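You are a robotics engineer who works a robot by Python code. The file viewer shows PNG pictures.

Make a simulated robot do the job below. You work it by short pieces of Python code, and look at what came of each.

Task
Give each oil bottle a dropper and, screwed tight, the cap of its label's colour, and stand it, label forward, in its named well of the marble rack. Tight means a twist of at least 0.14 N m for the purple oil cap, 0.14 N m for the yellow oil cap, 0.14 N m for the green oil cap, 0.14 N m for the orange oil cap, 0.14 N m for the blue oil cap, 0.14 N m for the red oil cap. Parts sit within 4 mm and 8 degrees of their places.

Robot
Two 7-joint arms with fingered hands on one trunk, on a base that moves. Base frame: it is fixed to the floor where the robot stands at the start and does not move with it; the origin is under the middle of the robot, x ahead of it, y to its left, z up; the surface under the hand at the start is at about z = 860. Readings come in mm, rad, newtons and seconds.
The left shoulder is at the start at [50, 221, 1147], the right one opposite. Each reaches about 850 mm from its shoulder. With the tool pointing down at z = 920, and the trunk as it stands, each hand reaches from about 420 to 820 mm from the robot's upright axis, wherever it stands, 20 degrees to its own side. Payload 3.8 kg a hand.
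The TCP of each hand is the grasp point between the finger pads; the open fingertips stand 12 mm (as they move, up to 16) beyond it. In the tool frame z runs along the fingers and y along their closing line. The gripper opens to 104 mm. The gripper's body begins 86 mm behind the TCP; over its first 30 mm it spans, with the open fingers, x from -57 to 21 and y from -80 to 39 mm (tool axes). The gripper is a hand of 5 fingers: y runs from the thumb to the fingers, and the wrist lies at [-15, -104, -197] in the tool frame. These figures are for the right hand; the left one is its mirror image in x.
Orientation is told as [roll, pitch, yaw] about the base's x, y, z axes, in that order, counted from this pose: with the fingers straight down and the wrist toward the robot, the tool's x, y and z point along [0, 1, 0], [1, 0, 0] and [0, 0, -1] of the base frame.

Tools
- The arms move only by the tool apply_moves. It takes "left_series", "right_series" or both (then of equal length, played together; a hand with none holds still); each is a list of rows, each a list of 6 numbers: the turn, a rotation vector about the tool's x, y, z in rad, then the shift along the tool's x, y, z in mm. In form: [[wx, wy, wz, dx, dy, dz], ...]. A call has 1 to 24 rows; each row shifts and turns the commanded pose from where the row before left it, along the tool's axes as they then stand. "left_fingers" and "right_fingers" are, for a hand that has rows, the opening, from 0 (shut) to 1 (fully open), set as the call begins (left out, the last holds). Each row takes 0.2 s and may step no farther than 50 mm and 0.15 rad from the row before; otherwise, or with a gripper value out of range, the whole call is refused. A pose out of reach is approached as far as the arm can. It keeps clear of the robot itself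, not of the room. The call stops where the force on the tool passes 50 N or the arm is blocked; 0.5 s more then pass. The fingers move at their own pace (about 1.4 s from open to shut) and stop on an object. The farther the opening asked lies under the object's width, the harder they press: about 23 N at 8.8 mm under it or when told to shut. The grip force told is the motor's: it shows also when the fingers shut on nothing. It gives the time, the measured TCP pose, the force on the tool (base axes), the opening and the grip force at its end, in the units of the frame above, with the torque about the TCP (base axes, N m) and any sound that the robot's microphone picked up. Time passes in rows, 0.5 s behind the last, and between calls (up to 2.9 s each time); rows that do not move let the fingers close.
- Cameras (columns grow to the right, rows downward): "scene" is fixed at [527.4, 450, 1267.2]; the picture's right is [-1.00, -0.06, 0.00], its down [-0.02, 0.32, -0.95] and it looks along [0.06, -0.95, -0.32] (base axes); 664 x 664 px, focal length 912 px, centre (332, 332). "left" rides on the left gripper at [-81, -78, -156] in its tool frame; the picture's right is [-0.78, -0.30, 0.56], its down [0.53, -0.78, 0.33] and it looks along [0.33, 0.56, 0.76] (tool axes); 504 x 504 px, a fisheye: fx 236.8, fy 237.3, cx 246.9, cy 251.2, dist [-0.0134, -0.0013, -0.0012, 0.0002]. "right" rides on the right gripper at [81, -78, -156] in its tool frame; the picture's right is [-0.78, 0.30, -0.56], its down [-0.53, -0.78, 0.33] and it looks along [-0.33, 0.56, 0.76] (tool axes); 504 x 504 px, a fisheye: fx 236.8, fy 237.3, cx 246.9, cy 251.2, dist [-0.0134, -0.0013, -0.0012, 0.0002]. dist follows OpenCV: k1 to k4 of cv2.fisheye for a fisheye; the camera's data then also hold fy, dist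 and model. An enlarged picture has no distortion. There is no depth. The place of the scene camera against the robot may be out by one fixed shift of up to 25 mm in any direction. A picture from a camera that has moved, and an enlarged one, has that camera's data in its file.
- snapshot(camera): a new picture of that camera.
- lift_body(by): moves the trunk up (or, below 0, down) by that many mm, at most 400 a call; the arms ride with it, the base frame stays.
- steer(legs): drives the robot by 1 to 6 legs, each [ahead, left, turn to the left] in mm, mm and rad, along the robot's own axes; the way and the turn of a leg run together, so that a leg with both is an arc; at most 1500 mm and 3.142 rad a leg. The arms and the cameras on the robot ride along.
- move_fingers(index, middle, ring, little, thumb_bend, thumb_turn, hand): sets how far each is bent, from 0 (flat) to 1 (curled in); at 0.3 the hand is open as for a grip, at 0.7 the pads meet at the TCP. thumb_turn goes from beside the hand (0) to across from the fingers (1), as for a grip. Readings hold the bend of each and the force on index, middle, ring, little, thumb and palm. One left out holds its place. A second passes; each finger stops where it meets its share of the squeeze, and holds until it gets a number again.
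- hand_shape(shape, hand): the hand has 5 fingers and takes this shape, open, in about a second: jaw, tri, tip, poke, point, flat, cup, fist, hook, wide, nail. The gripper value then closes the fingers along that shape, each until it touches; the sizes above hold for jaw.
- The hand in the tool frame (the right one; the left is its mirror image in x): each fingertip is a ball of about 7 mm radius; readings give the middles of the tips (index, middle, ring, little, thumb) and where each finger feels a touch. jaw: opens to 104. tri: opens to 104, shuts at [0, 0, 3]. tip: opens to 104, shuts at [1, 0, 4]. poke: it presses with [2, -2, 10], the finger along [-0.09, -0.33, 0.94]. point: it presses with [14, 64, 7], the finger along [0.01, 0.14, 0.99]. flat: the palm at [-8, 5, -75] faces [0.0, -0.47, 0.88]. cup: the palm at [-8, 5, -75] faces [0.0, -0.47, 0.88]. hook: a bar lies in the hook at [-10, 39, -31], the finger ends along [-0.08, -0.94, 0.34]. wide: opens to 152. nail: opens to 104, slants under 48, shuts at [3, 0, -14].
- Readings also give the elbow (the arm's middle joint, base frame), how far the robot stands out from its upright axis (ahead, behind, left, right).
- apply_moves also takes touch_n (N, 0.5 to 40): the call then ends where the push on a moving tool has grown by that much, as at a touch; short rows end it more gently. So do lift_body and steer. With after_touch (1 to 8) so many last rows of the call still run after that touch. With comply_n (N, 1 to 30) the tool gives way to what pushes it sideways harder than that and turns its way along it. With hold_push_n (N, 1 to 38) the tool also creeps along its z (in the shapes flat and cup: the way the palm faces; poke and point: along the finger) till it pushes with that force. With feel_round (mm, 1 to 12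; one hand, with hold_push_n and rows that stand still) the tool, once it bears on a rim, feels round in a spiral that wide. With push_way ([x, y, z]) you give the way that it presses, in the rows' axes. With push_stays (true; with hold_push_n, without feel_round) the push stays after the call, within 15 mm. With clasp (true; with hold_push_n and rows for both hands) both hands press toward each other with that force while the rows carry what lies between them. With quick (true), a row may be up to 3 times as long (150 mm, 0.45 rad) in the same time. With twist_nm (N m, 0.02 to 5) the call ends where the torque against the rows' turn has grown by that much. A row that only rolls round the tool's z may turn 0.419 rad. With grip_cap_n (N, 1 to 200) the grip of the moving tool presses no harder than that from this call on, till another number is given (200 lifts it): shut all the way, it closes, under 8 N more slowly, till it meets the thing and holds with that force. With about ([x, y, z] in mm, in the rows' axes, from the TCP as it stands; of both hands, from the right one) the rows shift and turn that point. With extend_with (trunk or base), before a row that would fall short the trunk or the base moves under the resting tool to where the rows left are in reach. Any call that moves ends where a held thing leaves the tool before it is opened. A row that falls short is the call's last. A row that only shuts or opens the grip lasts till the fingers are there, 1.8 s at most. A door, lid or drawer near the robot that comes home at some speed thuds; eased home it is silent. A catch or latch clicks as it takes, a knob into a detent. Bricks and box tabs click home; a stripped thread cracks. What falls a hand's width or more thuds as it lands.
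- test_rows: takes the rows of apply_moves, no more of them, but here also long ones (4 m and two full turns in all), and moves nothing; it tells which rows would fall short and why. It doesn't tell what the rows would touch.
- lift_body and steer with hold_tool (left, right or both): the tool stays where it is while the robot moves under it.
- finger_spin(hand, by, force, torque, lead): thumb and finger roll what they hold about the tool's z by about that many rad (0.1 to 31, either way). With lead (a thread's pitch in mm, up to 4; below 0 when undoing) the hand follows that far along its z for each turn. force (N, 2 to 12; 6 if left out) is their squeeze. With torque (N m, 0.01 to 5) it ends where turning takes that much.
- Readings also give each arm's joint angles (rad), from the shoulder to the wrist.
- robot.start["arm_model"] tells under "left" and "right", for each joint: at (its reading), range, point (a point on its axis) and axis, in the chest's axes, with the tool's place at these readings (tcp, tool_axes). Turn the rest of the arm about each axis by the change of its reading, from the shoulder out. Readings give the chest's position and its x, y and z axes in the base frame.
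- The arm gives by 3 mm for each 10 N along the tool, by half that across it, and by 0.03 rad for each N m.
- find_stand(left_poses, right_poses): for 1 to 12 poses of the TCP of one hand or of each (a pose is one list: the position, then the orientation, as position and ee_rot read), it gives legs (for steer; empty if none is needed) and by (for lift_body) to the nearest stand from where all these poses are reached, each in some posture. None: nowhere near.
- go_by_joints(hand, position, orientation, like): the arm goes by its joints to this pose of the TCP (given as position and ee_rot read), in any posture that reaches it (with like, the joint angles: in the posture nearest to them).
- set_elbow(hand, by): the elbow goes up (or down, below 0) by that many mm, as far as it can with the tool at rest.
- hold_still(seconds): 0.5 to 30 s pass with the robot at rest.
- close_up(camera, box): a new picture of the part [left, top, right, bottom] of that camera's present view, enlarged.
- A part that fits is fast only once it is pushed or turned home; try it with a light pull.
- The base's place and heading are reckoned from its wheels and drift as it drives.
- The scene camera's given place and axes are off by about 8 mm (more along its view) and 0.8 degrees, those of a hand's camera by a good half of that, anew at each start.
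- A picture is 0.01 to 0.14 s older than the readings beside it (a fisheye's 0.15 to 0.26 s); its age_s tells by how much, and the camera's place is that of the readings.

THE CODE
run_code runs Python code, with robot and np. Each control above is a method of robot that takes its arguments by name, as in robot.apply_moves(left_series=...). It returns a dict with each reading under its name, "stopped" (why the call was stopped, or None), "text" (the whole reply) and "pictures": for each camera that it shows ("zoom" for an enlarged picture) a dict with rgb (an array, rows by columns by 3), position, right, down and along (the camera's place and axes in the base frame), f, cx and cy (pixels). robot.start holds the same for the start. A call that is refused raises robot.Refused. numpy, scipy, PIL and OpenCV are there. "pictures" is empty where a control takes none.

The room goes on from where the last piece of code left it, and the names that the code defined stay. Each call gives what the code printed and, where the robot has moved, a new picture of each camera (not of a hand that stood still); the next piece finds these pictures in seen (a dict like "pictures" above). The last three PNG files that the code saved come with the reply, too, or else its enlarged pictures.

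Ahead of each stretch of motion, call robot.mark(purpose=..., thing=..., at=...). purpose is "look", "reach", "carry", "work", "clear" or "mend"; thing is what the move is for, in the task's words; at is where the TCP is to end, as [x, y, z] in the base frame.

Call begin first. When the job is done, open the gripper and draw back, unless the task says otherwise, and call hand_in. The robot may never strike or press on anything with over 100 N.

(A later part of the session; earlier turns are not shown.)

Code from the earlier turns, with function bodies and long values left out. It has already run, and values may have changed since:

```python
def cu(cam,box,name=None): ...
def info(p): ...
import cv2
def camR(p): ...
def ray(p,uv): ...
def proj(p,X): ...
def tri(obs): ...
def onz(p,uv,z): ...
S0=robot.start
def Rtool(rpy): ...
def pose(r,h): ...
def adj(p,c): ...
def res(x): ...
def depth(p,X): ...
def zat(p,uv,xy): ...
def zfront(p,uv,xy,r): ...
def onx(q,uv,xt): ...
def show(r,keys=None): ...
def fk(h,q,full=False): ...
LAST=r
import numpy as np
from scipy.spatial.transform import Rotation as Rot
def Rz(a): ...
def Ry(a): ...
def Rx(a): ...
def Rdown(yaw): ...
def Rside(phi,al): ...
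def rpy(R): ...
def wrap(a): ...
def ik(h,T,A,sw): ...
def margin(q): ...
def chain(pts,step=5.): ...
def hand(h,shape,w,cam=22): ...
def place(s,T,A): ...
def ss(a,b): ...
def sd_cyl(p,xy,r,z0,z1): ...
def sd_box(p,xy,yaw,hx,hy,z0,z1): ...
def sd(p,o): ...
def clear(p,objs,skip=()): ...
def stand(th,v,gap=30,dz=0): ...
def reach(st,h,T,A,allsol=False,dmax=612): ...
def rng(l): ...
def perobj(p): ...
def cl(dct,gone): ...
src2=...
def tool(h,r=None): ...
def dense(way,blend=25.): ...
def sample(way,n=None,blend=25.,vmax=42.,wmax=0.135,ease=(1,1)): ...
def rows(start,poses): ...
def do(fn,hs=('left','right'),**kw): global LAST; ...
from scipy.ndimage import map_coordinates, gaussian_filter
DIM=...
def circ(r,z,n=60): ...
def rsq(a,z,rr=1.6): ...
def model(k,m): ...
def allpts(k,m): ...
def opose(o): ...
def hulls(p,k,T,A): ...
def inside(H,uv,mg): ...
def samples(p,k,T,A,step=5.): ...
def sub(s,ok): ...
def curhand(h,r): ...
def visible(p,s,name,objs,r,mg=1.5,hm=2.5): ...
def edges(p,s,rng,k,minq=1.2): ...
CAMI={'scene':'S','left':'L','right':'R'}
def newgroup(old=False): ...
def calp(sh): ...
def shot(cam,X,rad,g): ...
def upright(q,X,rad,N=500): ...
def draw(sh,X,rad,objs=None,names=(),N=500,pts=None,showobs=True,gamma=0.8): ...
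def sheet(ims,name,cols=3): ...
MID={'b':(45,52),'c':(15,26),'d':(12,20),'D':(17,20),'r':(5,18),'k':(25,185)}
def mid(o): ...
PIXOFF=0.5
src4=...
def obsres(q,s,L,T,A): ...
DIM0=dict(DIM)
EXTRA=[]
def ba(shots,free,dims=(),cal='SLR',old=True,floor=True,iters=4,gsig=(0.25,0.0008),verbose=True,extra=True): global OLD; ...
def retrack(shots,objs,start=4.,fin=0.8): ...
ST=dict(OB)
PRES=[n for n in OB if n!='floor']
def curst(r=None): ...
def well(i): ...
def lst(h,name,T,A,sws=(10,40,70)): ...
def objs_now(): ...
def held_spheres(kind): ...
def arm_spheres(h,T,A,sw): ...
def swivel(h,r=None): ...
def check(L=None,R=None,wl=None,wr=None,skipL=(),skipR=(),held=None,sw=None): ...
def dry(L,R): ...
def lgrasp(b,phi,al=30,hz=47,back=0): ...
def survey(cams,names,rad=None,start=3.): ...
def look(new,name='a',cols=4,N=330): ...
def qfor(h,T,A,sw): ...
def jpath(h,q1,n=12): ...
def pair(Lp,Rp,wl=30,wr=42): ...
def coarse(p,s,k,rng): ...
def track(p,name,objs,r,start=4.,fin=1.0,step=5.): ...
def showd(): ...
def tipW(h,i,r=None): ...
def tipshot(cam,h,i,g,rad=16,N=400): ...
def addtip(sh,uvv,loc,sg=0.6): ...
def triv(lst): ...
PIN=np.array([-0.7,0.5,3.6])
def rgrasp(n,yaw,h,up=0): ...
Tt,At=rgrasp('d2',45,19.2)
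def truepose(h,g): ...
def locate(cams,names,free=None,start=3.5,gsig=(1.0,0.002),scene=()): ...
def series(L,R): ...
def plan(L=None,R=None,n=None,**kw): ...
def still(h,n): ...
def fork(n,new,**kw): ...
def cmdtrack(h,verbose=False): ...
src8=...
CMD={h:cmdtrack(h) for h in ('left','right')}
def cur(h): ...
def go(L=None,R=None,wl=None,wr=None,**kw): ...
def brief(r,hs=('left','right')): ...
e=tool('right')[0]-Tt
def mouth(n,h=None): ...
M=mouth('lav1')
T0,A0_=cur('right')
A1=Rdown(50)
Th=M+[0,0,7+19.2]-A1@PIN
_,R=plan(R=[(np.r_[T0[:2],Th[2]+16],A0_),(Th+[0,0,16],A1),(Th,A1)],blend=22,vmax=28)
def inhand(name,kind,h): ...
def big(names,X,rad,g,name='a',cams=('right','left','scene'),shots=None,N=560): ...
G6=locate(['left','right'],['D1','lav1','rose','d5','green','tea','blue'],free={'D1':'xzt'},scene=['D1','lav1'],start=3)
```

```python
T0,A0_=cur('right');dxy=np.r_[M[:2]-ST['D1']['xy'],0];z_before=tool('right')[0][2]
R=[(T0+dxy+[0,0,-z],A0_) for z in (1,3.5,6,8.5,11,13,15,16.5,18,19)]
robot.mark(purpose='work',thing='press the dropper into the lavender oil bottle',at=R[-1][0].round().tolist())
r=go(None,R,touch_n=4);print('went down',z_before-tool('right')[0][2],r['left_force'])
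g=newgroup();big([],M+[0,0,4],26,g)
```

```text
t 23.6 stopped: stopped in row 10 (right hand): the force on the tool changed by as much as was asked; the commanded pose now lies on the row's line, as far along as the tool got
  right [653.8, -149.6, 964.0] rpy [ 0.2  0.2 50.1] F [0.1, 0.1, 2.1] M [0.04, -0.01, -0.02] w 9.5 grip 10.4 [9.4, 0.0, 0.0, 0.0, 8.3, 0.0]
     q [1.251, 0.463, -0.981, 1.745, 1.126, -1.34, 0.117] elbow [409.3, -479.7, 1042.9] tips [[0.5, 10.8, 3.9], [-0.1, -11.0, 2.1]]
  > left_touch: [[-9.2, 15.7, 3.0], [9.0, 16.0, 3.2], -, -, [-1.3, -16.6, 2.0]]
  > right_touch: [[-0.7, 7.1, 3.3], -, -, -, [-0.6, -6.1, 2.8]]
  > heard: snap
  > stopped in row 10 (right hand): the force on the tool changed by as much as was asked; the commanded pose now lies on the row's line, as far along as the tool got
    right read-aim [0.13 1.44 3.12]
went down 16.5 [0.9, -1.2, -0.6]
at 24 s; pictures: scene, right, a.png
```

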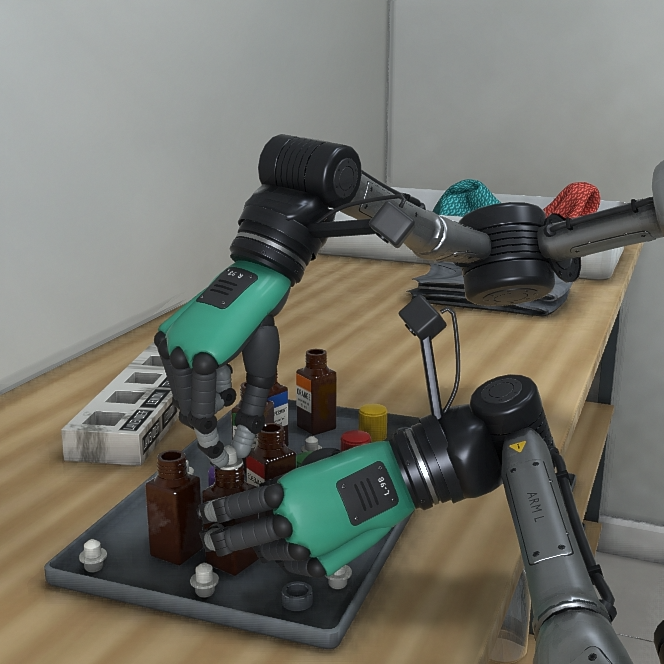

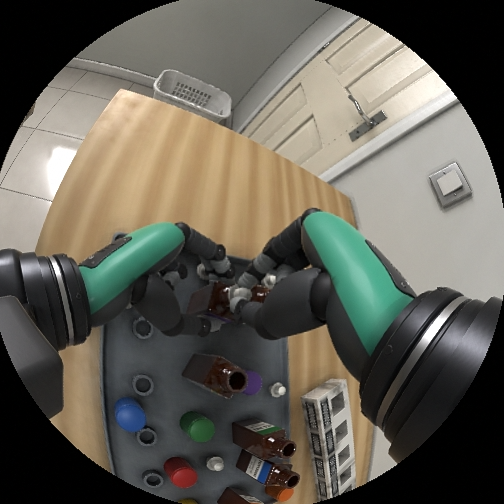

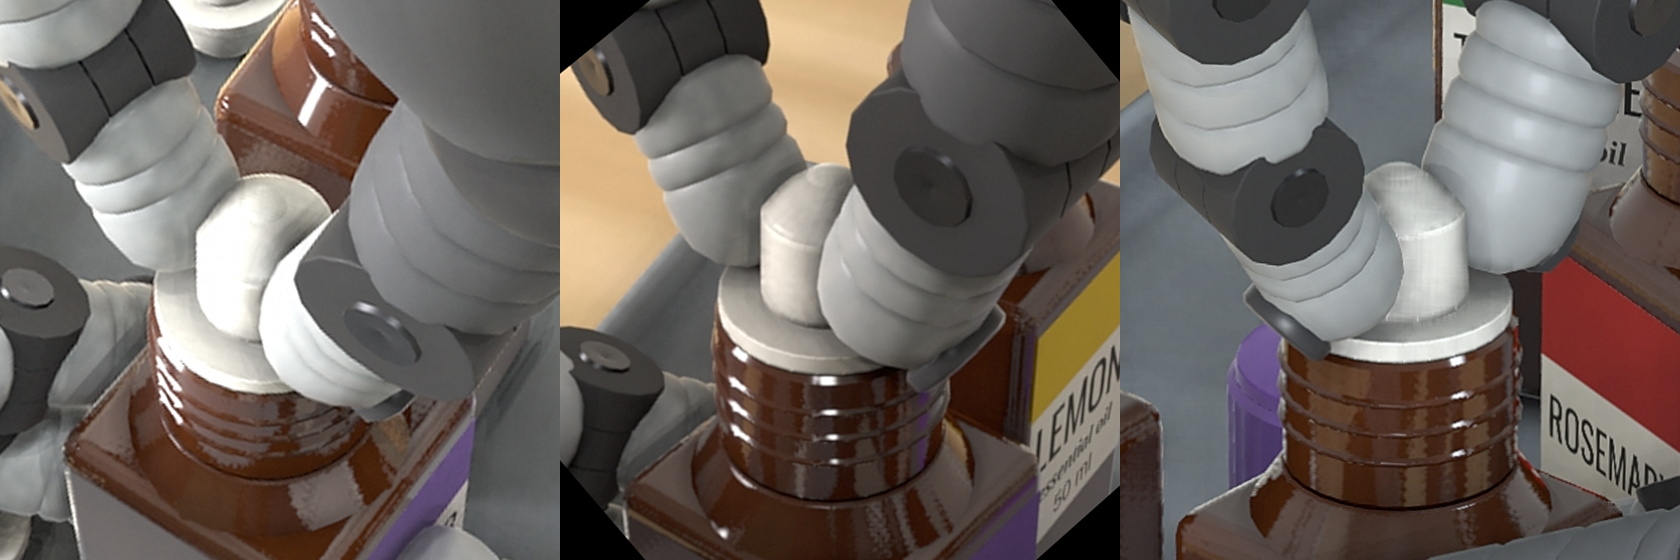

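```python
T0,A0_=cur('right')
R=[(T0+[0,0,z],A0_) for z in (0.7,1.4,2.1,2.8,2.8,2.8)]
robot.mark(purpose='work',thing='light pull on the dropper in the lavender oil bottle',at=R[-1][0].round().tolist())
r=go(None,R,touch_n=4);print(r['left_force'])
g=newgroup();big([],M+[0,0,4],26,g)
```

```text
t 24.9 stopped: None
  right [654.0, -150.4, 964.7] rpy [ 0.2  0.2 50.1] F [1.1, 0.8, -3.8] M [0.02, -0.02, 0.02] w 9.4 grip 10.5 [8.6, 0.0, 0.0, 0.0, 7.1, 0.0]
     q [1.255, 0.463, -0.977, 1.745, 1.127, -1.344, 0.117] elbow [408.9, -482.8, 1039.0] tips [[0.5, 10.8, 3.9], [-0.1, -11.0, 2.1]]
  > left_mean force: [-0.79, -1.1, 1.99]
  > left_touch: [[-9.6, 15.8, 3.3], [8.6, 15.7, 3.5], -, -, [-1.6, -16.0, 3.1]]
  > right_mean force: [0.64, 0.81, -3.13]
  > right_touch: [[0.4, 7.8, 4.4], -, -, -, [-1.2, -4.8, 2.8]]
    right read-aim [ 0.2 -0.8 -2.1]
[-0.3, -1.4, 2.7]
at 25 s; pictures: scene, a.png
```

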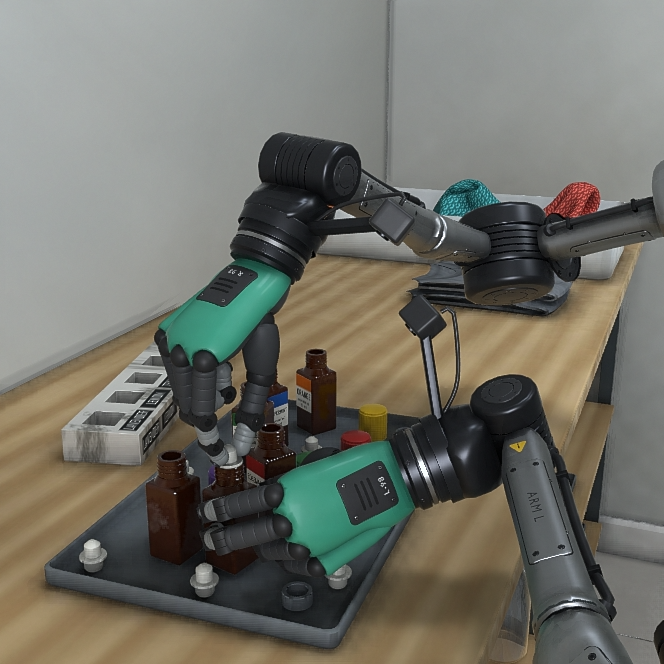

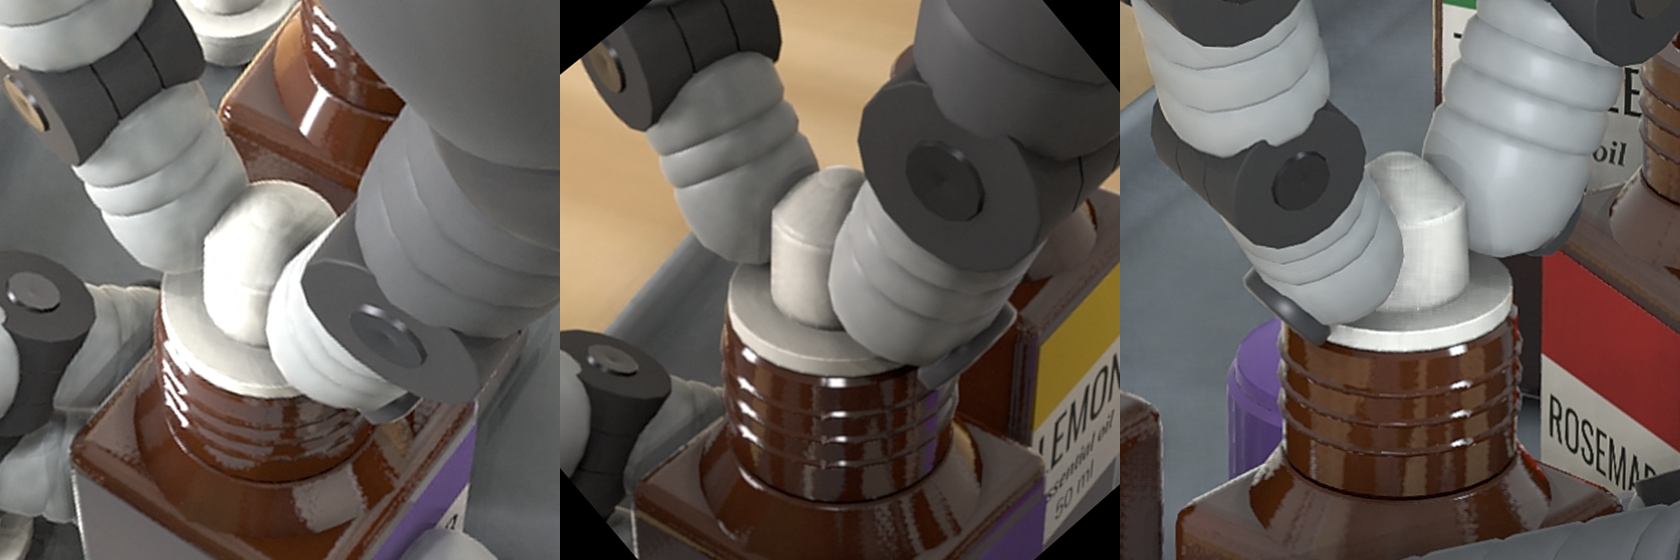

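```python
PRES.remove('D1');ST['lav1']['drop']=True
def yawscan(n,h,w,ys,**kw):
    out=[]
    for y in ys:
        T,A=rgrasp(n,y,h);s=place(hand('right','tip',w),T,A);c=clear(s,objs_now(),[n,'floor'])
        hh=ss(s,place(hand('left','tri',LAST['left_grip_width']),*tool('left')))
        ms=[margin(q) for sw in (50,70,90) for a,q in [arm_spheres('right',T,A,sw)] if q is not None]
        out.append((y,round(c[0]),c[1],round(hh),round(max(ms),2) if ms else None))
    print(n,out)
yawscan('purple',20,42,range(20,100,10))
T0,A0_=cur('right');Tt,At=rgrasp('purple',45,20)
_,R=plan(R=[(T0+[0,0,26],A0_),(np.r_[Tt[:2],T0[2]+26],At),(Tt,At)],blend=20,vmax=26);R=still('right',1)+R
print(len(R));check(None,R,wr=42,skipR=['floor']);dry(None,R)
```

```text
purple [(20, 12, 'tea', 20, 0.67), (30, 15, 'tea', 28, 0.71), (40, 14, 'tea', 42, 0.76), (50, 9, 'tea', 59, 0.82), (60, 6, 'tea', 51, 0.9), (70, 5, 'tea', 44, 0.99), (80, 5, 'tea', 37, 0.89), (90, 7, 'tea', 32, 0.8)]
12
right sw 62 clear [(15, 'lav1'), (15, 'lav1'), (20, 'lav1'), (23, 'lav1'), (33, 'rose'), (39, 'rose'), (45, 'tea'), (31, 'tea'), (23, 'tea'), (12, 'purple'), (6, 'purple'), (6, 'purple')] 
   joint margin [0.67, 0.65, 0.63, 0.63, 0.64, 0.65, 0.67, 0.71, 0.75, 0.78, 0.78, 0.79]
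hand-hand [26, 32, 47, 55, 63, 74, 81, 68, 57, 51, 50, 51]
['every row is in reach']
at 25 s; pictures: scene
```

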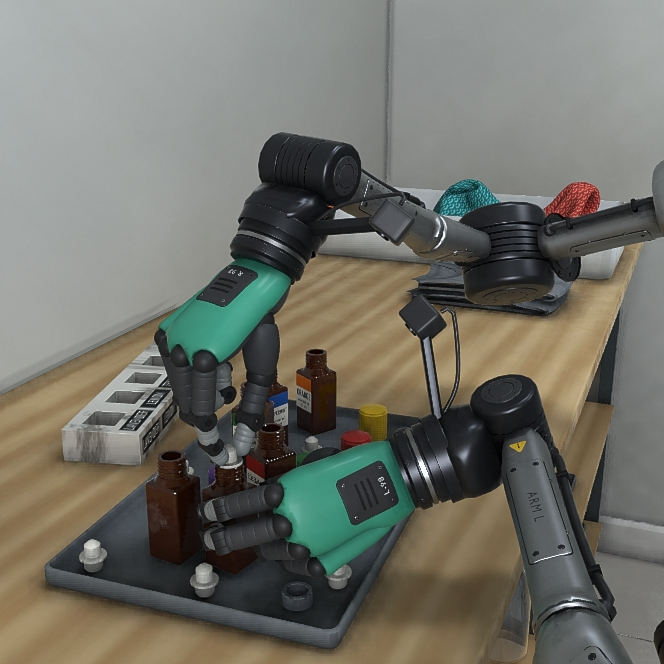

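```python
src2=src2.replace("""        for i,f in enumerate((0.3,0.65)):
            if m>2*i+1:
                if ease[0]: w[i]=min(w[i],f)
                if ease[1]: w[m-1-i]=min(w[m-1-i],f)""","""        for i,f in enumerate((0.3,0.65)):
            if m>2*i+1 and ease[0]: w[i]=min(w[i],f)
        for i,f in enumerate((0.1,0.35,0.7)):
            if m>2*i+1 and ease[1]: w[m-1-i]=min(w[m-1-i],f)""")
exec(src2[:src2.index('def brief')])
Tt,At=rgrasp('purple',36,20)
_,R=plan(R=[(T0+[0,0,26],A0_),(np.r_[Tt[:2],T0[2]+26],At),(Tt,At)],blend=20,vmax=26);R=still('right',1)+R
check(None,R,wr=42,skipR=['floor','purple'])
robot.mark(purpose='reach',thing='purple oil cap',at=Tt.round().tolist())
r=go(None,R,wr=42)
G7=locate(['right'],['purple','rose','d5','green','tea','lemon']);print(Tt)
big(['purple'],mid(ST['purple'])+[0,0,5],40,G7[0]['g'])
```

```text
right sw 62 clear [(15, 'lav1'), (15, 'lav1'), (20, 'lav1'), (24, 'lav1'), (33, 'rose'), (36, 'rose'), (43, 'rose'), (34, 'rose'), (27, 'tea'), (20, 'tea'), (18, 'tea'), (17, 'tea'), (17, 'tea')] 
   joint margin [0.67, 0.65, 0.63, 0.62, 0.62, 0.63, 0.64, 0.68, 0.71, 0.72, 0.73, 0.73, 0.73]
hand-hand [26, 32, 47, 54, 59, 67, 72, 58, 45, 37, 35, 36, 36]
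t 28.9 stopped: None
  right [676.7, -251.0, 887.4] rpy [ 0.1 -0.3 35.9] F [-0.5, -0.4, 0.6] M [0.03, 0.02, -0.02] w 43.1 grip 0.1 [0.0, 0.1, 0.0, 0.0, 0.1, 0.0]
     q [1.073, 0.688, -0.955, 1.78, 1.012, -1.178, 0.18] elbow [355.8, -534.2, 1019.3] tips [[-0.6, 27.8, 4.3], [0.1, -28.9, 3.2]]
  > left_touch: [[-9.1, 15.7, 3.1], [9.5, 15.6, 2.5], -, -, [0.0, -16.0, 3.6]]
    right read-aim [-0.19 -1.63 -1.27]
right true [ 676.58 -251.23  887.83] minus read [-0.12 -0.23  0.43] [0.14 0.13 0.16] n [('purple', 114), ('rose', 125), ('green', 143), ('tea', 115), ('lemon', 166)]
[ 676.89 -249.37  888.67]
at 29 s; pictures: scene, right, a.png
```

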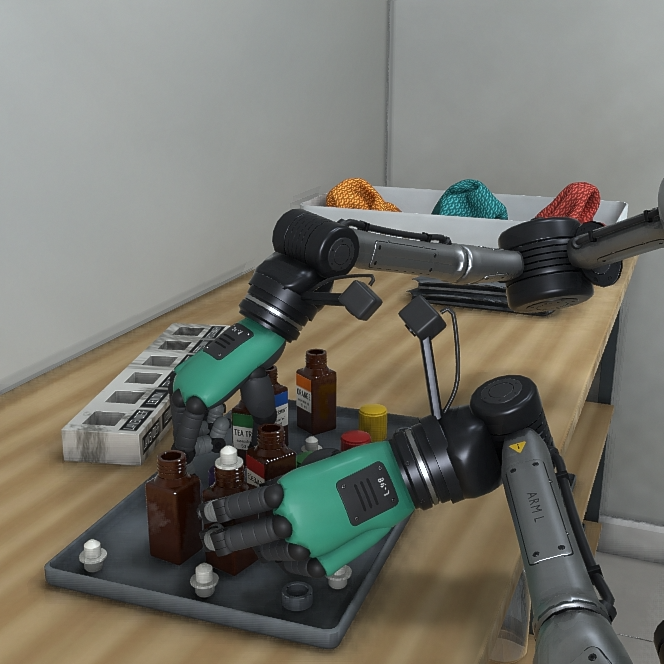

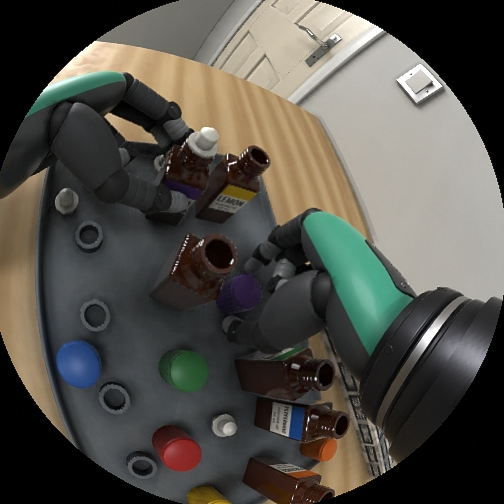

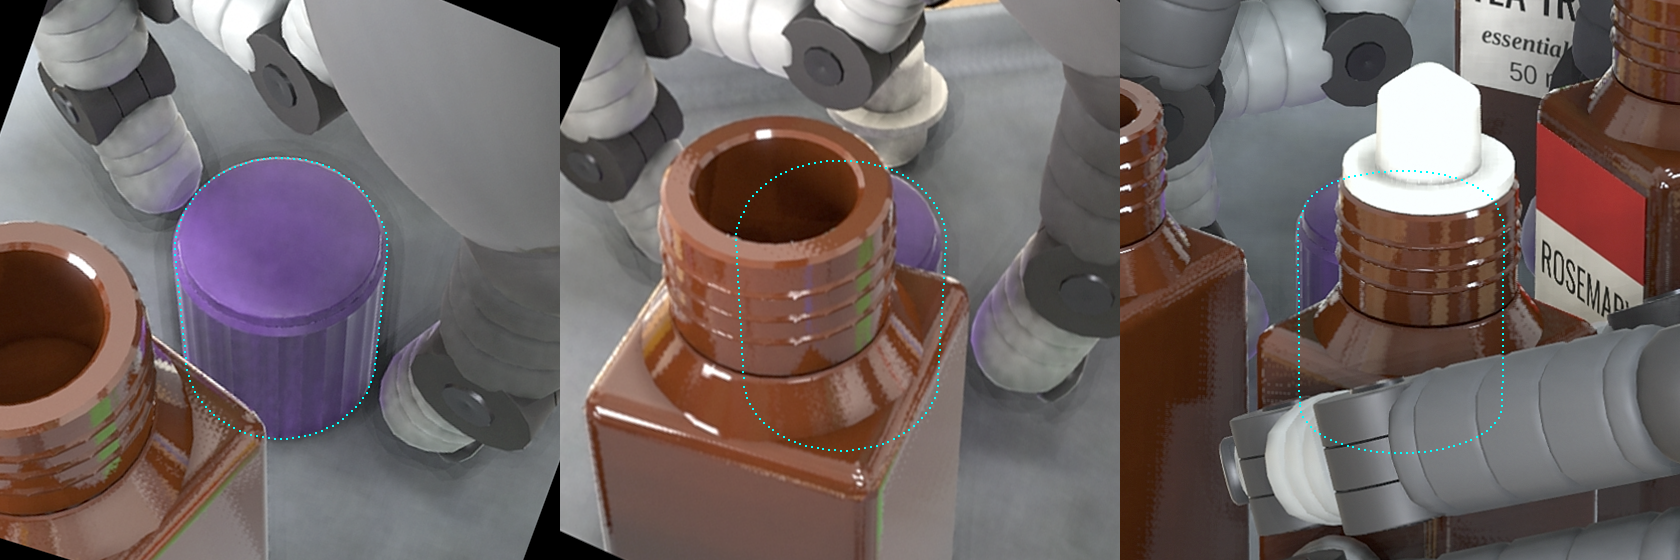

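```python
src9=r'''
def go(L=None,R=None,wl=None,wr=None,**kw):
    if wl is not None: kw['left_fingers']=wl/104
    if wr is not None: kw['right_fingers']=wr/104
    r=do('apply_moves',hs=[h for h,x in(('left',L),('right',R)) if x],**series(L,R),**kw)
    for h,x in(('left',L),('right',R)):
        if not x: continue
        T,A=tool(h);new=x[-1]
        if r['stopped']:
            Y=dense([CMD[h]]+list(x),0);Rr=Rot.from_quat(Y[:,3:])
            d=np.linalg.norm(Y[:,:3]-T,axis=1)**2+((Rr.inv()*Rot.from_matrix(A)).magnitude()*300)**2;i=d.argmin();new=(Y[i,:3],Rr[int(i)].as_matrix())
        if 'hold_push_n' in kw: new=(new[0]+new[1][:,2]*((T-new[0])@new[1][:,2]),new[1])
        CMD[h]=new;print('   ',h,'read-aim',T-new[0],'aim',new[0])
    return r
'''
open('go.py','w').write(src9);exec(src9)
CMD['right']=(CMD['right'][0]+[-0.13,-1.44,0],CMD['right'][1])
_,R=plan(R=[(Tt,At)],n=1);r=go(None,R)
r=go(None,still('right',3),wr=0,grip_cap_n=10)
G8=locate(['right'],['purple','rose','d5','green','tea','lemon'])
big(['purple'],mid(ST['purple'])+[0,0,5],30,G8[0]['g'],cams=['right'])
```

```text
t 29.6 stopped: None
  right [677.4, -250.0, 889.0] rpy [ 0.1 -0.3 35.9] F [0.8, -0.1, 0.0] M [0.0, 0.0, 0.02] w 43.1 grip 0.0 [0.0, 0.1, 0.0, 0.1, 0.0, 0.1]
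     q [1.073, 0.686, -0.955, 1.778, 1.011, -1.18, 0.182] elbow [357.1, -536.7, 1020.0] tips [[-0.6, 27.8, 4.3], [0.1, -28.9, 3.2]]
  > left_touch: [[-8.9, 16.6, 3.3], [9.1, 16.2, 3.1], -, -, [0.5, -15.4, 3.0]]
    right read-aim [ 0.51 -0.63  0.33] aim [ 676.89 -249.37  888.67]
t 31.7 stopped: None
  right [677.4, -249.9, 889.1] rpy [ 0.1 -0.3 35.9] F [0.1, 0.1, 0.6] M [-0.04, -0.01, 0.03] w 25.8 grip 10.4 [8.0, 0.0, 0.0, 0.1, 8.0, 0.0]
     q [1.073, 0.686, -0.955, 1.778, 1.011, -1.18, 0.182] elbow [357.1, -536.7, 1020.0] tips [[0.7, 20.1, 4.2], [-0.3, -17.7, 2.4]]
  > left_mean force: [-0.16, 0.1, 0.69]
  > left_touch: [[-9.1, 15.9, 2.9], [9.2, 15.9, 2.6], -, -, [0.4, -15.9, 2.7]]
  > right_mean force: [0.11, 0.11, 0.06]
  > right_touch: [[0.1, 15.5, 3.1], -, -, -, [-0.2, -12.6, 3.0]]
    right read-aim [ 0.51 -0.53  0.43] aim [ 676.89 -249.37  888.67]
right true [ 678.75 -250.37  888.6 ] minus read [ 1.35 -0.47 -0.5 ] [0.08 0.08 0.  ] n [('purple', 76), ('rose', 122), ('green', 145), ('tea', 112), ('lemon', 167)]
at 32 s; pictures: scene, right, a.png
```

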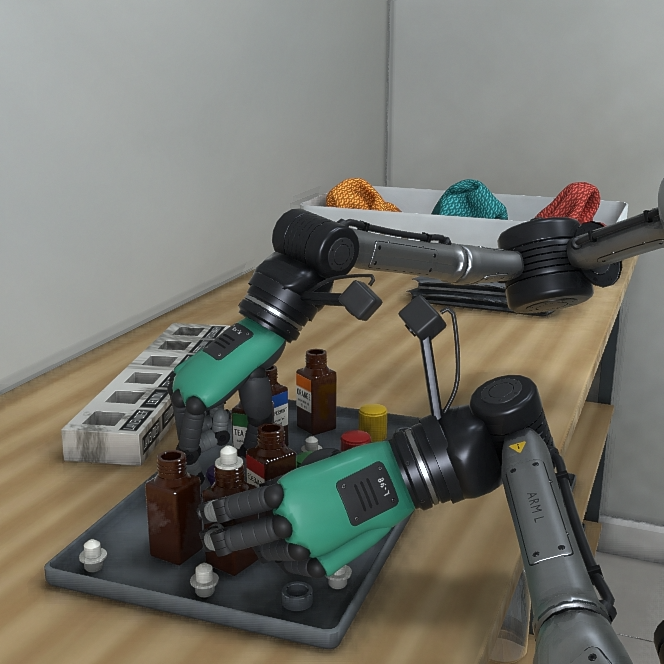

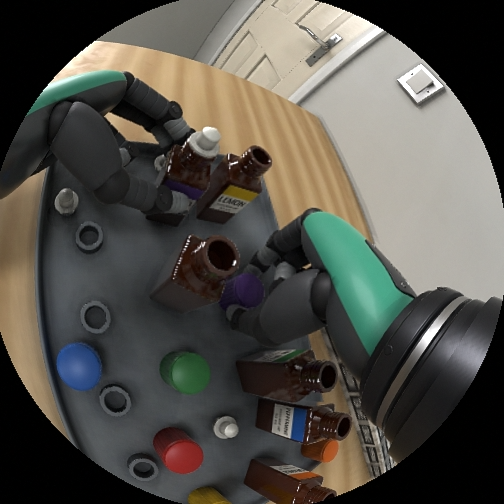

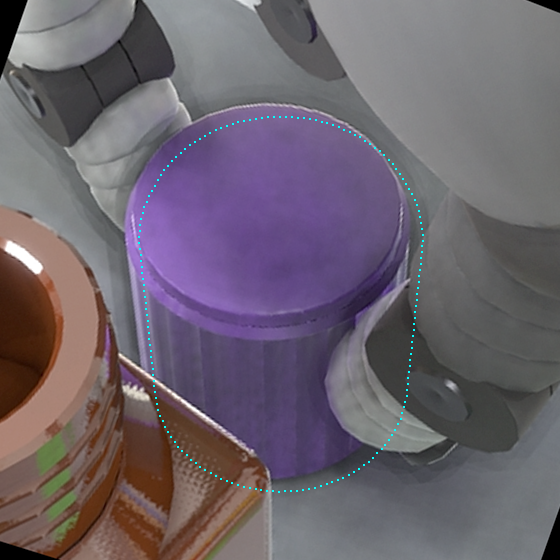

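```python
PRES.remove('purple')
T0,A0_=cur('right');A1=Rdown(55);Th=M+[0,0,14.7+5+20]-A1@(PIN+[0,0.7,0])
_,R=plan(R=[(np.r_[T0[:2],Th[2]+8],A0_),(Th+[0,0,8],A1),(Th,A1)],blend=22,vmax=28)
print(len(R));check(None,R,held='c',skipR=['floor'])
if dry(None,R):
    robot.mark(purpose='carry',thing='purple oil cap to the lavender oil bottle',at=Th.round().tolist())
    r=go(None,R)
    inhand('C1','c',20);fork('lav1','lav2')
    G9=locate(['left','right'],['C1','lav2','rose','d5','green','tea','blue'],free={'C1':'xzt','lav2':'xzt'},scene=['C1','lav2'],start=3)
    M=mouth('lav2');big(['C1','lav2'],M+[0,0,22],36,G9[0]['g'],shots=G9);print(M)
```

```text
11
right sw 64 clear [(18, 'tea'), (21, 'tea'), (22, 'rose'), (29, 'rose'), (38, 'rose'), (38, 'rose'), (37, 'rose'), (19, 'lav1'), (13, 'lav1'), (9, 'lav1'), (6, 'lav1')] 
   joint margin [0.73, 0.73, 0.72, 0.7, 0.66, 0.64, 0.64, 0.65, 0.65, 0.66, 0.66]
hand-hand [35, 36, 45, 59, 76, 76, 67, 59, 55, 50, 48]
['every row is in reach']
t 34.3 stopped: None
  right [655.5, -151.5, 992.5] rpy [ 0.2 -0.3 55.1] F [0.8, -0.9, -0.6] M [0.0, 0.0, 0.01] w 25.0 grip 9.4 [8.2, 0.1, 0.1, 0.0, 8.2, 0.1]
     q [1.288, 0.44, -0.929, 1.71, 1.204, -1.391, 0.014] elbow [417.1, -478.3, 1050.1] tips [[-0.5, 19.2, 4.8], [-0.4, -18.8, 3.1]]
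  > left_touch: [[-9.3, 16.5, 2.7], [8.2, 15.2, 2.7], -, -, [0.1, -15.3, 3.4]]
  > right_touch: [[-0.3, 14.6, 3.8], -, -, -, [0.4, -12.3, 3.7]]
    right read-aim [ 1.21 -0.26 -0.88] aim [ 654.29 -151.24  993.38]
left true [ 652.96 -149.34  912.47] minus read [-0.04 -0.44  0.37] [-0.05 -0.05 -0.02] n [('C1', 119), ('lav2', 21), ('rose', 143), ('d5', 40), ('green', 101), ('tea', 61), ('blue', 58)]
right true [ 655.42 -152.28  993.22] minus read [-0.08 -0.78  0.72] [-0.2   0.11  0.14] n [('C1', 104), ('lav2', 36), ('rose', 104), ('d5', 38), ('green', 74), ('tea', 109), ('blue', 74)]
C1 [ 655.44 -150.6 ] z 969.7 yaw 0 tilt [-0.37  0.65] sd [0.09 0.1  0.07 0.01 0.01]
lav2 [ 654.96 -149.62] z 865.79 yaw -124.0 tilt [1.07 0.09] sd [0.09 0.13 0.08 0.   0.  ]
[ 655.1  -151.21  950.95]
at 34 s; pictures: scene, right, a.png
```

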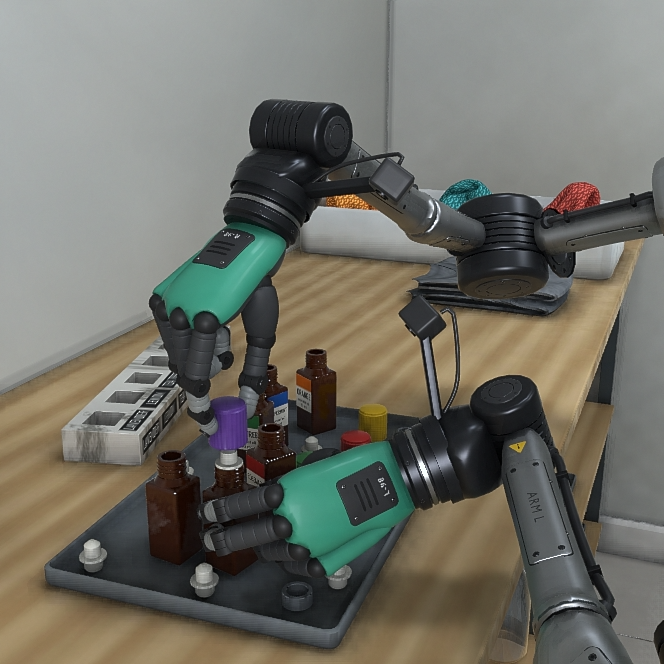

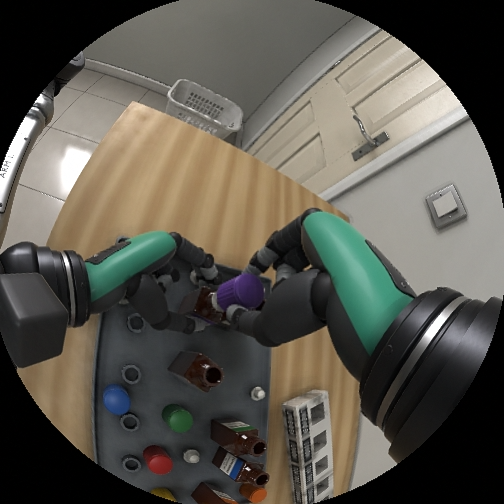

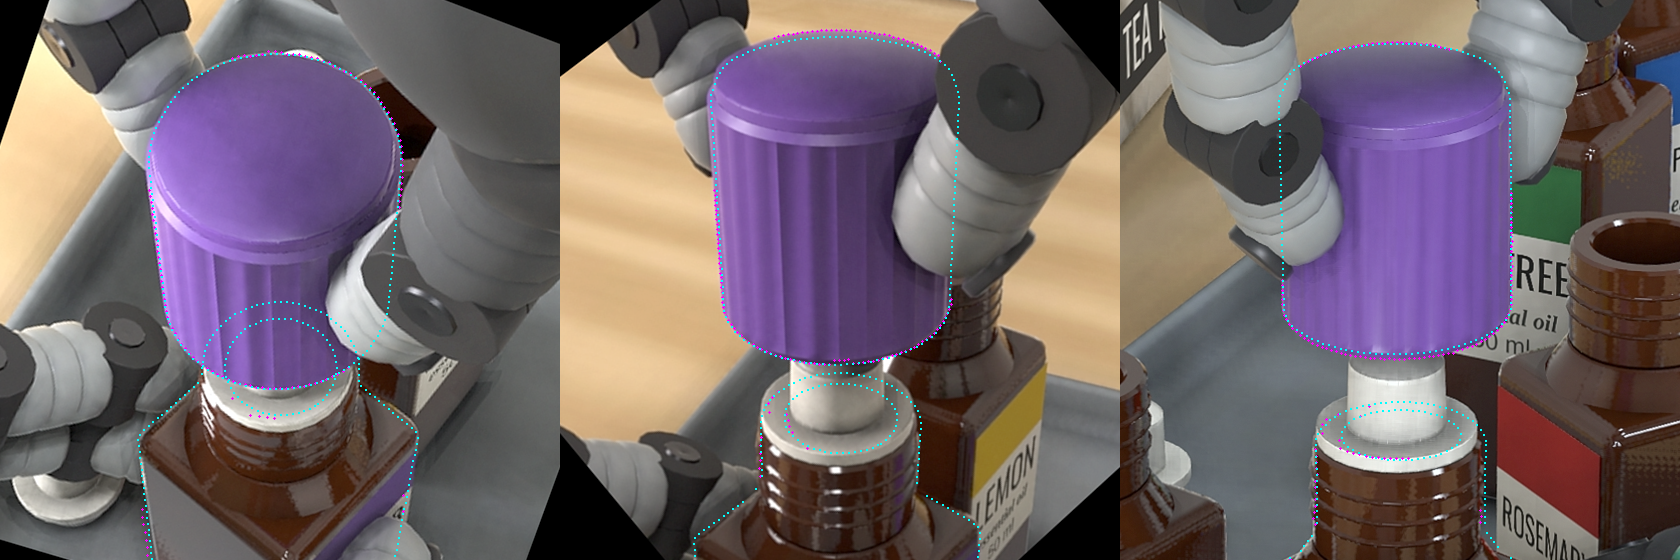

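```python
src10=r'''
_model0=model if 'B' not in MID else _model0
DIM.setdefault('e_z',72.);DIM0.setdefault('e_z',72.)
def model(k,m):
    if k=='B': return _model0('b',m)[0]+[p+[0,0,m['b_H']-m['d_h1']] for p in _model0('D',m)[0]],[]
    if k=='E': return _model0('b',m)[0][:2]+[p+[0,0,m['e_z']] for p in _model0('c',m)[0]],[]
    if k=='D': return _model0('d',m)[0][1:],[]
    return _model0(k,m)
MID['B']=(55,58);MID['E']=(55,60)
def polar(k,s):
    if k not in 'BE': return np.full(len(s['a']),k.lower())
    n=sum(len(p) for p in model(k,DIM)[0][:3 if k=='B' else 2]);return np.where(s['a']<n,'b','d' if k=='B' else 'c')
def score(G,pol,kind):
    lum=G.mean(-1);mag=np.linalg.norm(G,axis=-1)/1.73;ch=np.linalg.norm(G-lum[...,None],axis=-1)
    return np.select([pol=='d',pol=='b',pol=='c'],[np.where(lum<0,mag,0.4*mag),np.where(lum>0,mag,0),ch+0.3*mag],np.where((kind==1)&(lum<0),0.3*mag,mag))
def edges(p,s,rng,k,minq=1.2):
    g=p['_g'];ts=np.arange(-rng-1,rng+1.01,0.5);n=s['n'];tg=np.c_[-n[:,1],n[:,0]];V=0
    for w in (-1.5,0,1.5):
        pts=s['uv'][:,None]+n[:,None]*ts[None,:,None]+tg[:,None]*w
        V=V+np.stack([map_coordinates(g[...,c],[pts[...,1]-PIXOFF,pts[...,0]-PIXOFF],order=1,mode='nearest') for c in range(3)],-1)/3
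    G=(V[:,4:]-V[:,:-4])/2;ts=ts[2:-2];sc=score(G,polar(k,s)[:,None],s['kind'][:,None])
    wgt=np.exp(-0.5*(ts/rng)**2);j=(sc*wgt).argmax(1);i=np.arange(len(j));jj=np.clip(j,1,len(ts)-2)
    y0,y1,y2=sc[i,jj-1],sc[i,jj],sc[i,jj+1];o=np.clip(0.5*(y0-y2)/np.minimum(y0-2*y1+y2,-1e-6),-1,1)
    return ts[jj]+0.5*o,(y1>minq)&(j==jj)
def coarse(p,s,k,rng):
    g=p['_g'];gx=np.gradient(g,axis=1);gy=np.gradient(g,axis=0);N=g.shape[0];st_=max(1,int(rng/22))
    sh=np.array([(a,b) for a in range(-int(rng),int(rng)+1,st_) for b in range(-int(rng),int(rng)+1,st_)])
    idx=np.arange(len(s['uv']))[::max(1,len(s['uv'])//120)];U=np.round(s['uv'][idx][None]+sh[:,None]).astype(int).clip(0,N-1);n=s['n'][idx]
    G=gx[U[...,1],U[...,0]]*n[None,:,0,None]+gy[U[...,1],U[...,0]]*n[None,:,1,None]
    sc=np.sqrt(np.minimum(score(G,polar(k,s)[idx][None],s['kind'][idx][None]),10)).mean(1)*(1-0.1*(sh**2).sum(1)/rng**2)
    return sh[sc.argmax()]
def visible(p,s,name,objs,r,mg=1.2,hm=1.5):
    H_,W_=p['rgb'].shape[:2];uv=s['uv'];ok=(uv[:,0]>8)&(uv[:,0]<W_-8)&(uv[:,1]>8)&(uv[:,1]<H_-8)
    c=p['position'];dd=np.linalg.norm(s['X']-c,axis=1);px=p['f']/np.median((s['X']-c)@p['along']);dirs=(s['X']-c)/dd[:,None]
    me=objs[name];pol=polar(me['k'],s)
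    for n,o in objs.items():
        if n==name or o['k'] not in 'bcdDBEk': continue
        T,A=opose(o)
        if o['k']=='k':
            if me['k'] in 'bBE' and sd(np.r_[me['xy'],o['z']+10,0][None],o)[0]<0 and me['z']<o['z']+30:
                X=c+dirs*((o['z']+DIM['k_h']-c[2])/dirs[:,2])[:,None];ok&=s['X'][:,2]>o['z']+DIM['k_h']+1
            continue
        for H,_,_ in hulls(p,o['k'],T,A):
            ins=inside(H,uv,mg*px)
            if not ins.any(): continue
            t=((T[:2]-c[:2])@dirs[:,:2].T)/np.sum(dirs[:,:2]**2,1)
            front=(t<dd) if np.linalg.norm(T[:2]-me['xy'])>8 else np.full(len(dd),T[2]>me['z'])
            same=(pol=='b')&(o['k'] in 'bBE')|(pol=='d')&(o['k'] in 'dD')
            ok&=~(ins&(front|same))
    if r is not None:
        for h in ('left','right'):
            sp=curhand(h,r);v=sp[:,:3]-c;t=dirs@v.T;d2=(v**2).sum(1)[None]-t**2
            ok&=~((d2<(sp[:,3]+hm)**2)&(t>20)&(t<dd[:,None]+np.where(pol=='d',25,4)[:,None])&(sp[:,3]<30)).any(1)
    return ok
_sd0=sd if not hasattr(sd,'wrapped') else _sd0
def sd(p,o):
    if o['k'] in 'BE': o=dict(o,k='b',drop=True,cap=o['k']=='E')
    return _sd0(p,o)
sd.wrapped=True
'''
open('vis3.py','w').write(src10);exec(src10)
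src4=src4.replace("not in 'bcdDk'","not in 'bcdDkBE'");_e=EXTRA;_d=DIM0;exec(src4);EXTRA=_e;DIM0=_d
ST['lav2'].update(k='B',xy=ST['lav1']['xy'].copy(),z=ST['lav1']['z'],tilt=np.zeros(2))
G9=locate(['left','right'],['C1','lav2','rose','d5','green','tea','blue'],free={'C1':'xzt','lav2':'xzt'},scene=['C1','lav2'],start=3)
M=mouth('lav2');big(['C1','lav2'],M+[0,0,15],36,G9[0]['g'],shots=G9);print(M)
```

```text
left true [ 652.98 -149.38  912.26] minus read [-0.02 -0.48  0.16] [-0.1  -0.05 -0.02] n [('C1', 158), ('lav2', 33), ('rose', 143), ('d5', 40), ('green', 101), ('tea', 61), ('blue', 58)]
right true [ 655.3  -152.23  993.37] minus read [-0.2  -0.73  0.87] [-0.19  0.07  0.15] n [('C1', 135), ('lav2', 39), ('rose', 104), ('d5', 38), ('green', 74), ('tea', 109), ('blue', 74)]
C1 [ 655.48 -150.62] z 969.65 yaw 0 tilt [-0.95  0.09] sd [0.09 0.1  0.07 0.01 0.01]
lav2 [ 655.23 -151.52] z 865.15 yaw -124.0 tilt [-0.31  0.24] sd [0.1  0.12 0.09 0.   0.  ]
[ 655.59 -151.07  950.32]
at 34 s; pictures: a.png
```

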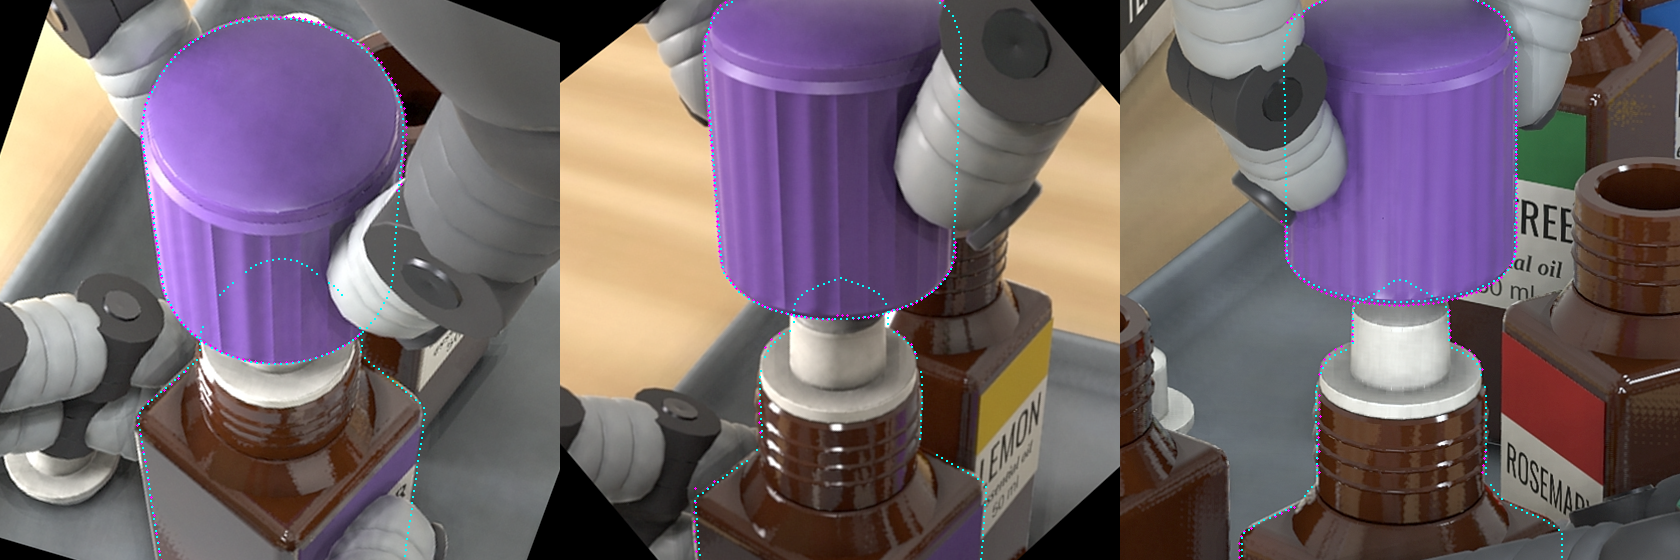

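```python
T0,A0_=cur('right');dxy=np.r_[M[:2]-ST['C1']['xy']+0.6*(tool('right')[0]-T0)[:2],0];z_before=tool('right')[0][2];print(dxy)
R=[(T0+dxy+[0,0,-z],A0_) for z in (2,6,11,16,20,23,25.5,28,30,32,34,35.5)]
robot.mark(purpose='work',thing='set the purple oil cap on the lavender oil bottle',at=R[-1][0].round().tolist())
r=go(None,R,touch_n=3);print('went down',z_before-tool('right')[0][2],r['left_force'])
inhand('C1','c',20)
G10=locate(['left','right'],['C1','rose','d5','green','tea','blue'],free={'C1':'xzt'},scene=['C1'],start=3)
big(['C1'],M+[0,0,0],32,G10[0]['g'])
```

```text
[ 0.84 -0.6   0.  ]
t 36.7 stopped: stopped in row 9 (right hand): the force on the tool changed by as much as was asked; the commanded pose now lies on the row's line, as far along as the tool got
  right [653.9, -152.2, 967.9] rpy [-0.1 -0.5 54.9] F [-0.3, 0.3, 1.3] M [0.02, 0.02, 0.0] w 26.5 grip 10.0 [8.5, 0.0, 0.0, 0.1, 8.4, 0.0]
     q [1.25, 0.463, -0.962, 1.723, 1.182, -1.333, 0.007] elbow [411.8, -481.7, 1040.3] tips [[-0.5, 19.2, 4.8], [-0.9, -19.1, 2.6]]
  > left_touch: [[-8.9, 16.4, 3.6], [8.8, 16.3, 2.7], -, -, [0.3, -15.6, 2.8]]
  > right_touch: [[-0.3, 14.8, 3.8], -, -, -, [0.2, -13.7, 1.5]]
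  > stopped in row 9 (right hand): the force on the tool changed by as much as was asked; the commanded pose now lies on the row's line, as far along as the tool got
    right read-aim [-1.22 -0.36  0.02] aim [ 655.12 -151.84  967.88]
went down 24.600000000000023 [0.4, 0.8, 0.8]
left true [ 653.04 -149.35  912.65] minus read [ 0.14 -0.25  0.55] [-0.01 -0.05 -0.04] n [('C1', 160), ('rose', 139), ('d5', 40), ('green', 101), ('tea', 62), ('blue', 58)]
right true [ 655.25 -152.42  967.9 ] minus read [ 1.35 -0.22  0.  ] [-0.19  0.13  0.11] n [('C1', 136), ('rose', 120), ('d5', 44), ('green', 81), ('tea', 107), ('blue', 48)]
C1 [ 655.56 -150.72] z 945.24 yaw 0 tilt [-0.2  -0.07] sd [0.09 0.09 0.07 0.01 0.01]
at 37 s; pictures: scene, right, a.png
```

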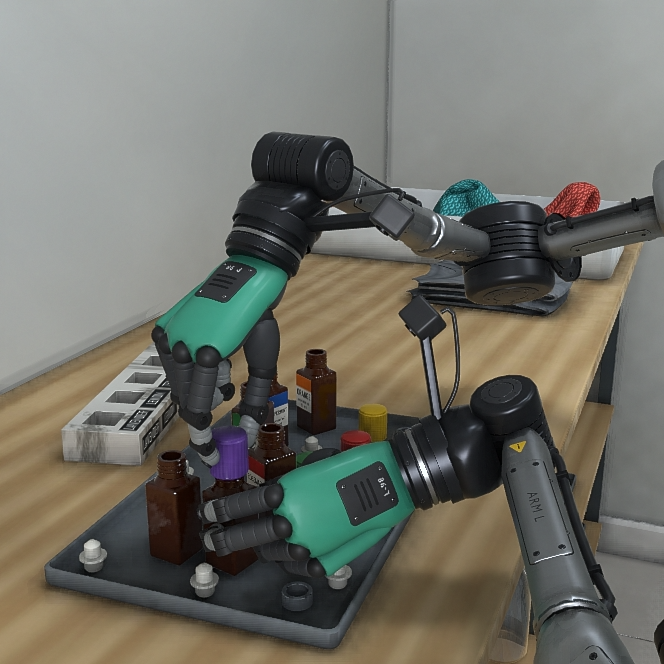

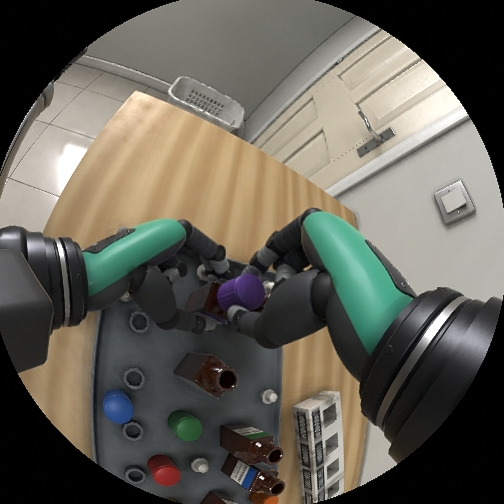

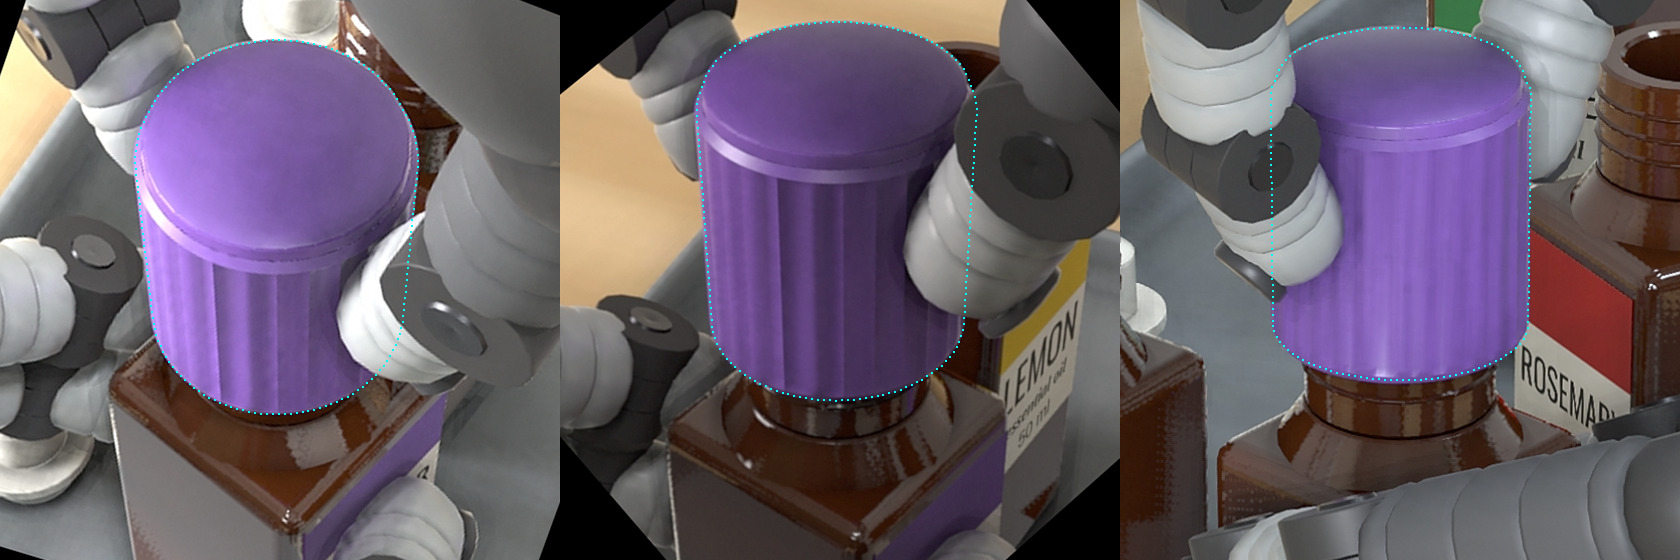

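```python
robot.mark(purpose='work',thing='screw the purple oil cap tight',at=(cur('right')[0]-[0,0,5]).round().tolist())
r=do('finger_spin',hand='right',by=12,force=9,torque=0.2,lead=3.0)
print({k:v for k,v in r.items() if k not in S0})
ST['C1']['z']+=tool('right')[0][2]-967.9
G11=locate(['left','right'],['C1','lav2','rose','d5','green','tea','blue'],free={'C1':'xzt'},scene=['C1'],start=4)
big(['C1','lav2'],M+[0,0,-5],40,G11[0]['g'])
```

```text
t 72.7 stopped: None
  left [653.2, -149.9, 912.0] rpy [-63.1   0.   58.6] F [-0.3, 0.2, 0.3] M [0.01, 0.0, 0.0] w 28.2 grip 17.2 [7.2, 8.0, 0.1, 0.0, 15.0, 0.0]
     q [0.906, 0.485, -1.346, 2.073, -0.356, -1.731, 2.74] elbow [409.5, 179.4, 953.1] tips [[-8.8, 19.7, 3.1], [9.4, 19.5, 2.9], [-1.2, -21.5, 3.4]]
  right [653.9, -151.4, 960.9] rpy [-0.3 -0.2 54.8] F [0.7, 0.1, 0.4] M [0.0, 0.0, -0.03] w 29.3 grip 0.0 [0.0, 0.0, 0.0, 0.1, 0.1, 0.0]
     q [1.243, 0.463, -0.97, 1.721, 1.171, -1.328, 0.007] elbow [410.0, -482.3, 1037.7] tips [[7.8, 21.0, 4.2], [-9.0, -21.6, 3.6]]
  > left_touch: [[-9.2, 15.9, 3.4], [8.5, 15.8, 2.9], -, -, [-1.0, -15.9, 3.1]]
  > fingers rolled: 12.025
  > strokes: 18
{'left_touch': [[-9.2, 15.9, 3.4], [8.5, 15.8, 2.9], None, None, [-1.0, -15.9, 3.1]], 'fingers rolled': 12.025, 'strokes': 18}
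left true [ 654.5  -150.9   912.61] minus read [ 1.3  -1.    0.61] [ 0.01  0.03 -0.05] n [('C1', 165), ('lav2', 21), ('rose', 137), ('d5', 39), ('green', 101), ('tea', 60), ('blue', 58)]
right true [ 655.62 -152.41  959.34] minus read [ 1.72 -1.01 -1.56] [ 0.02  0.04 -0.03] n [('C1', 136), ('lav2', 37), ('rose', 116), ('d5', 44), ('green', 83), ('tea', 112), ('blue', 49)]
C1 [ 655.61 -150.9 ] z 937.69 yaw 0 tilt [0.04 0.04] sd [0.09 0.09 0.07 0.01 0.01]
at 73 s; pictures: scene, right, a.png
```

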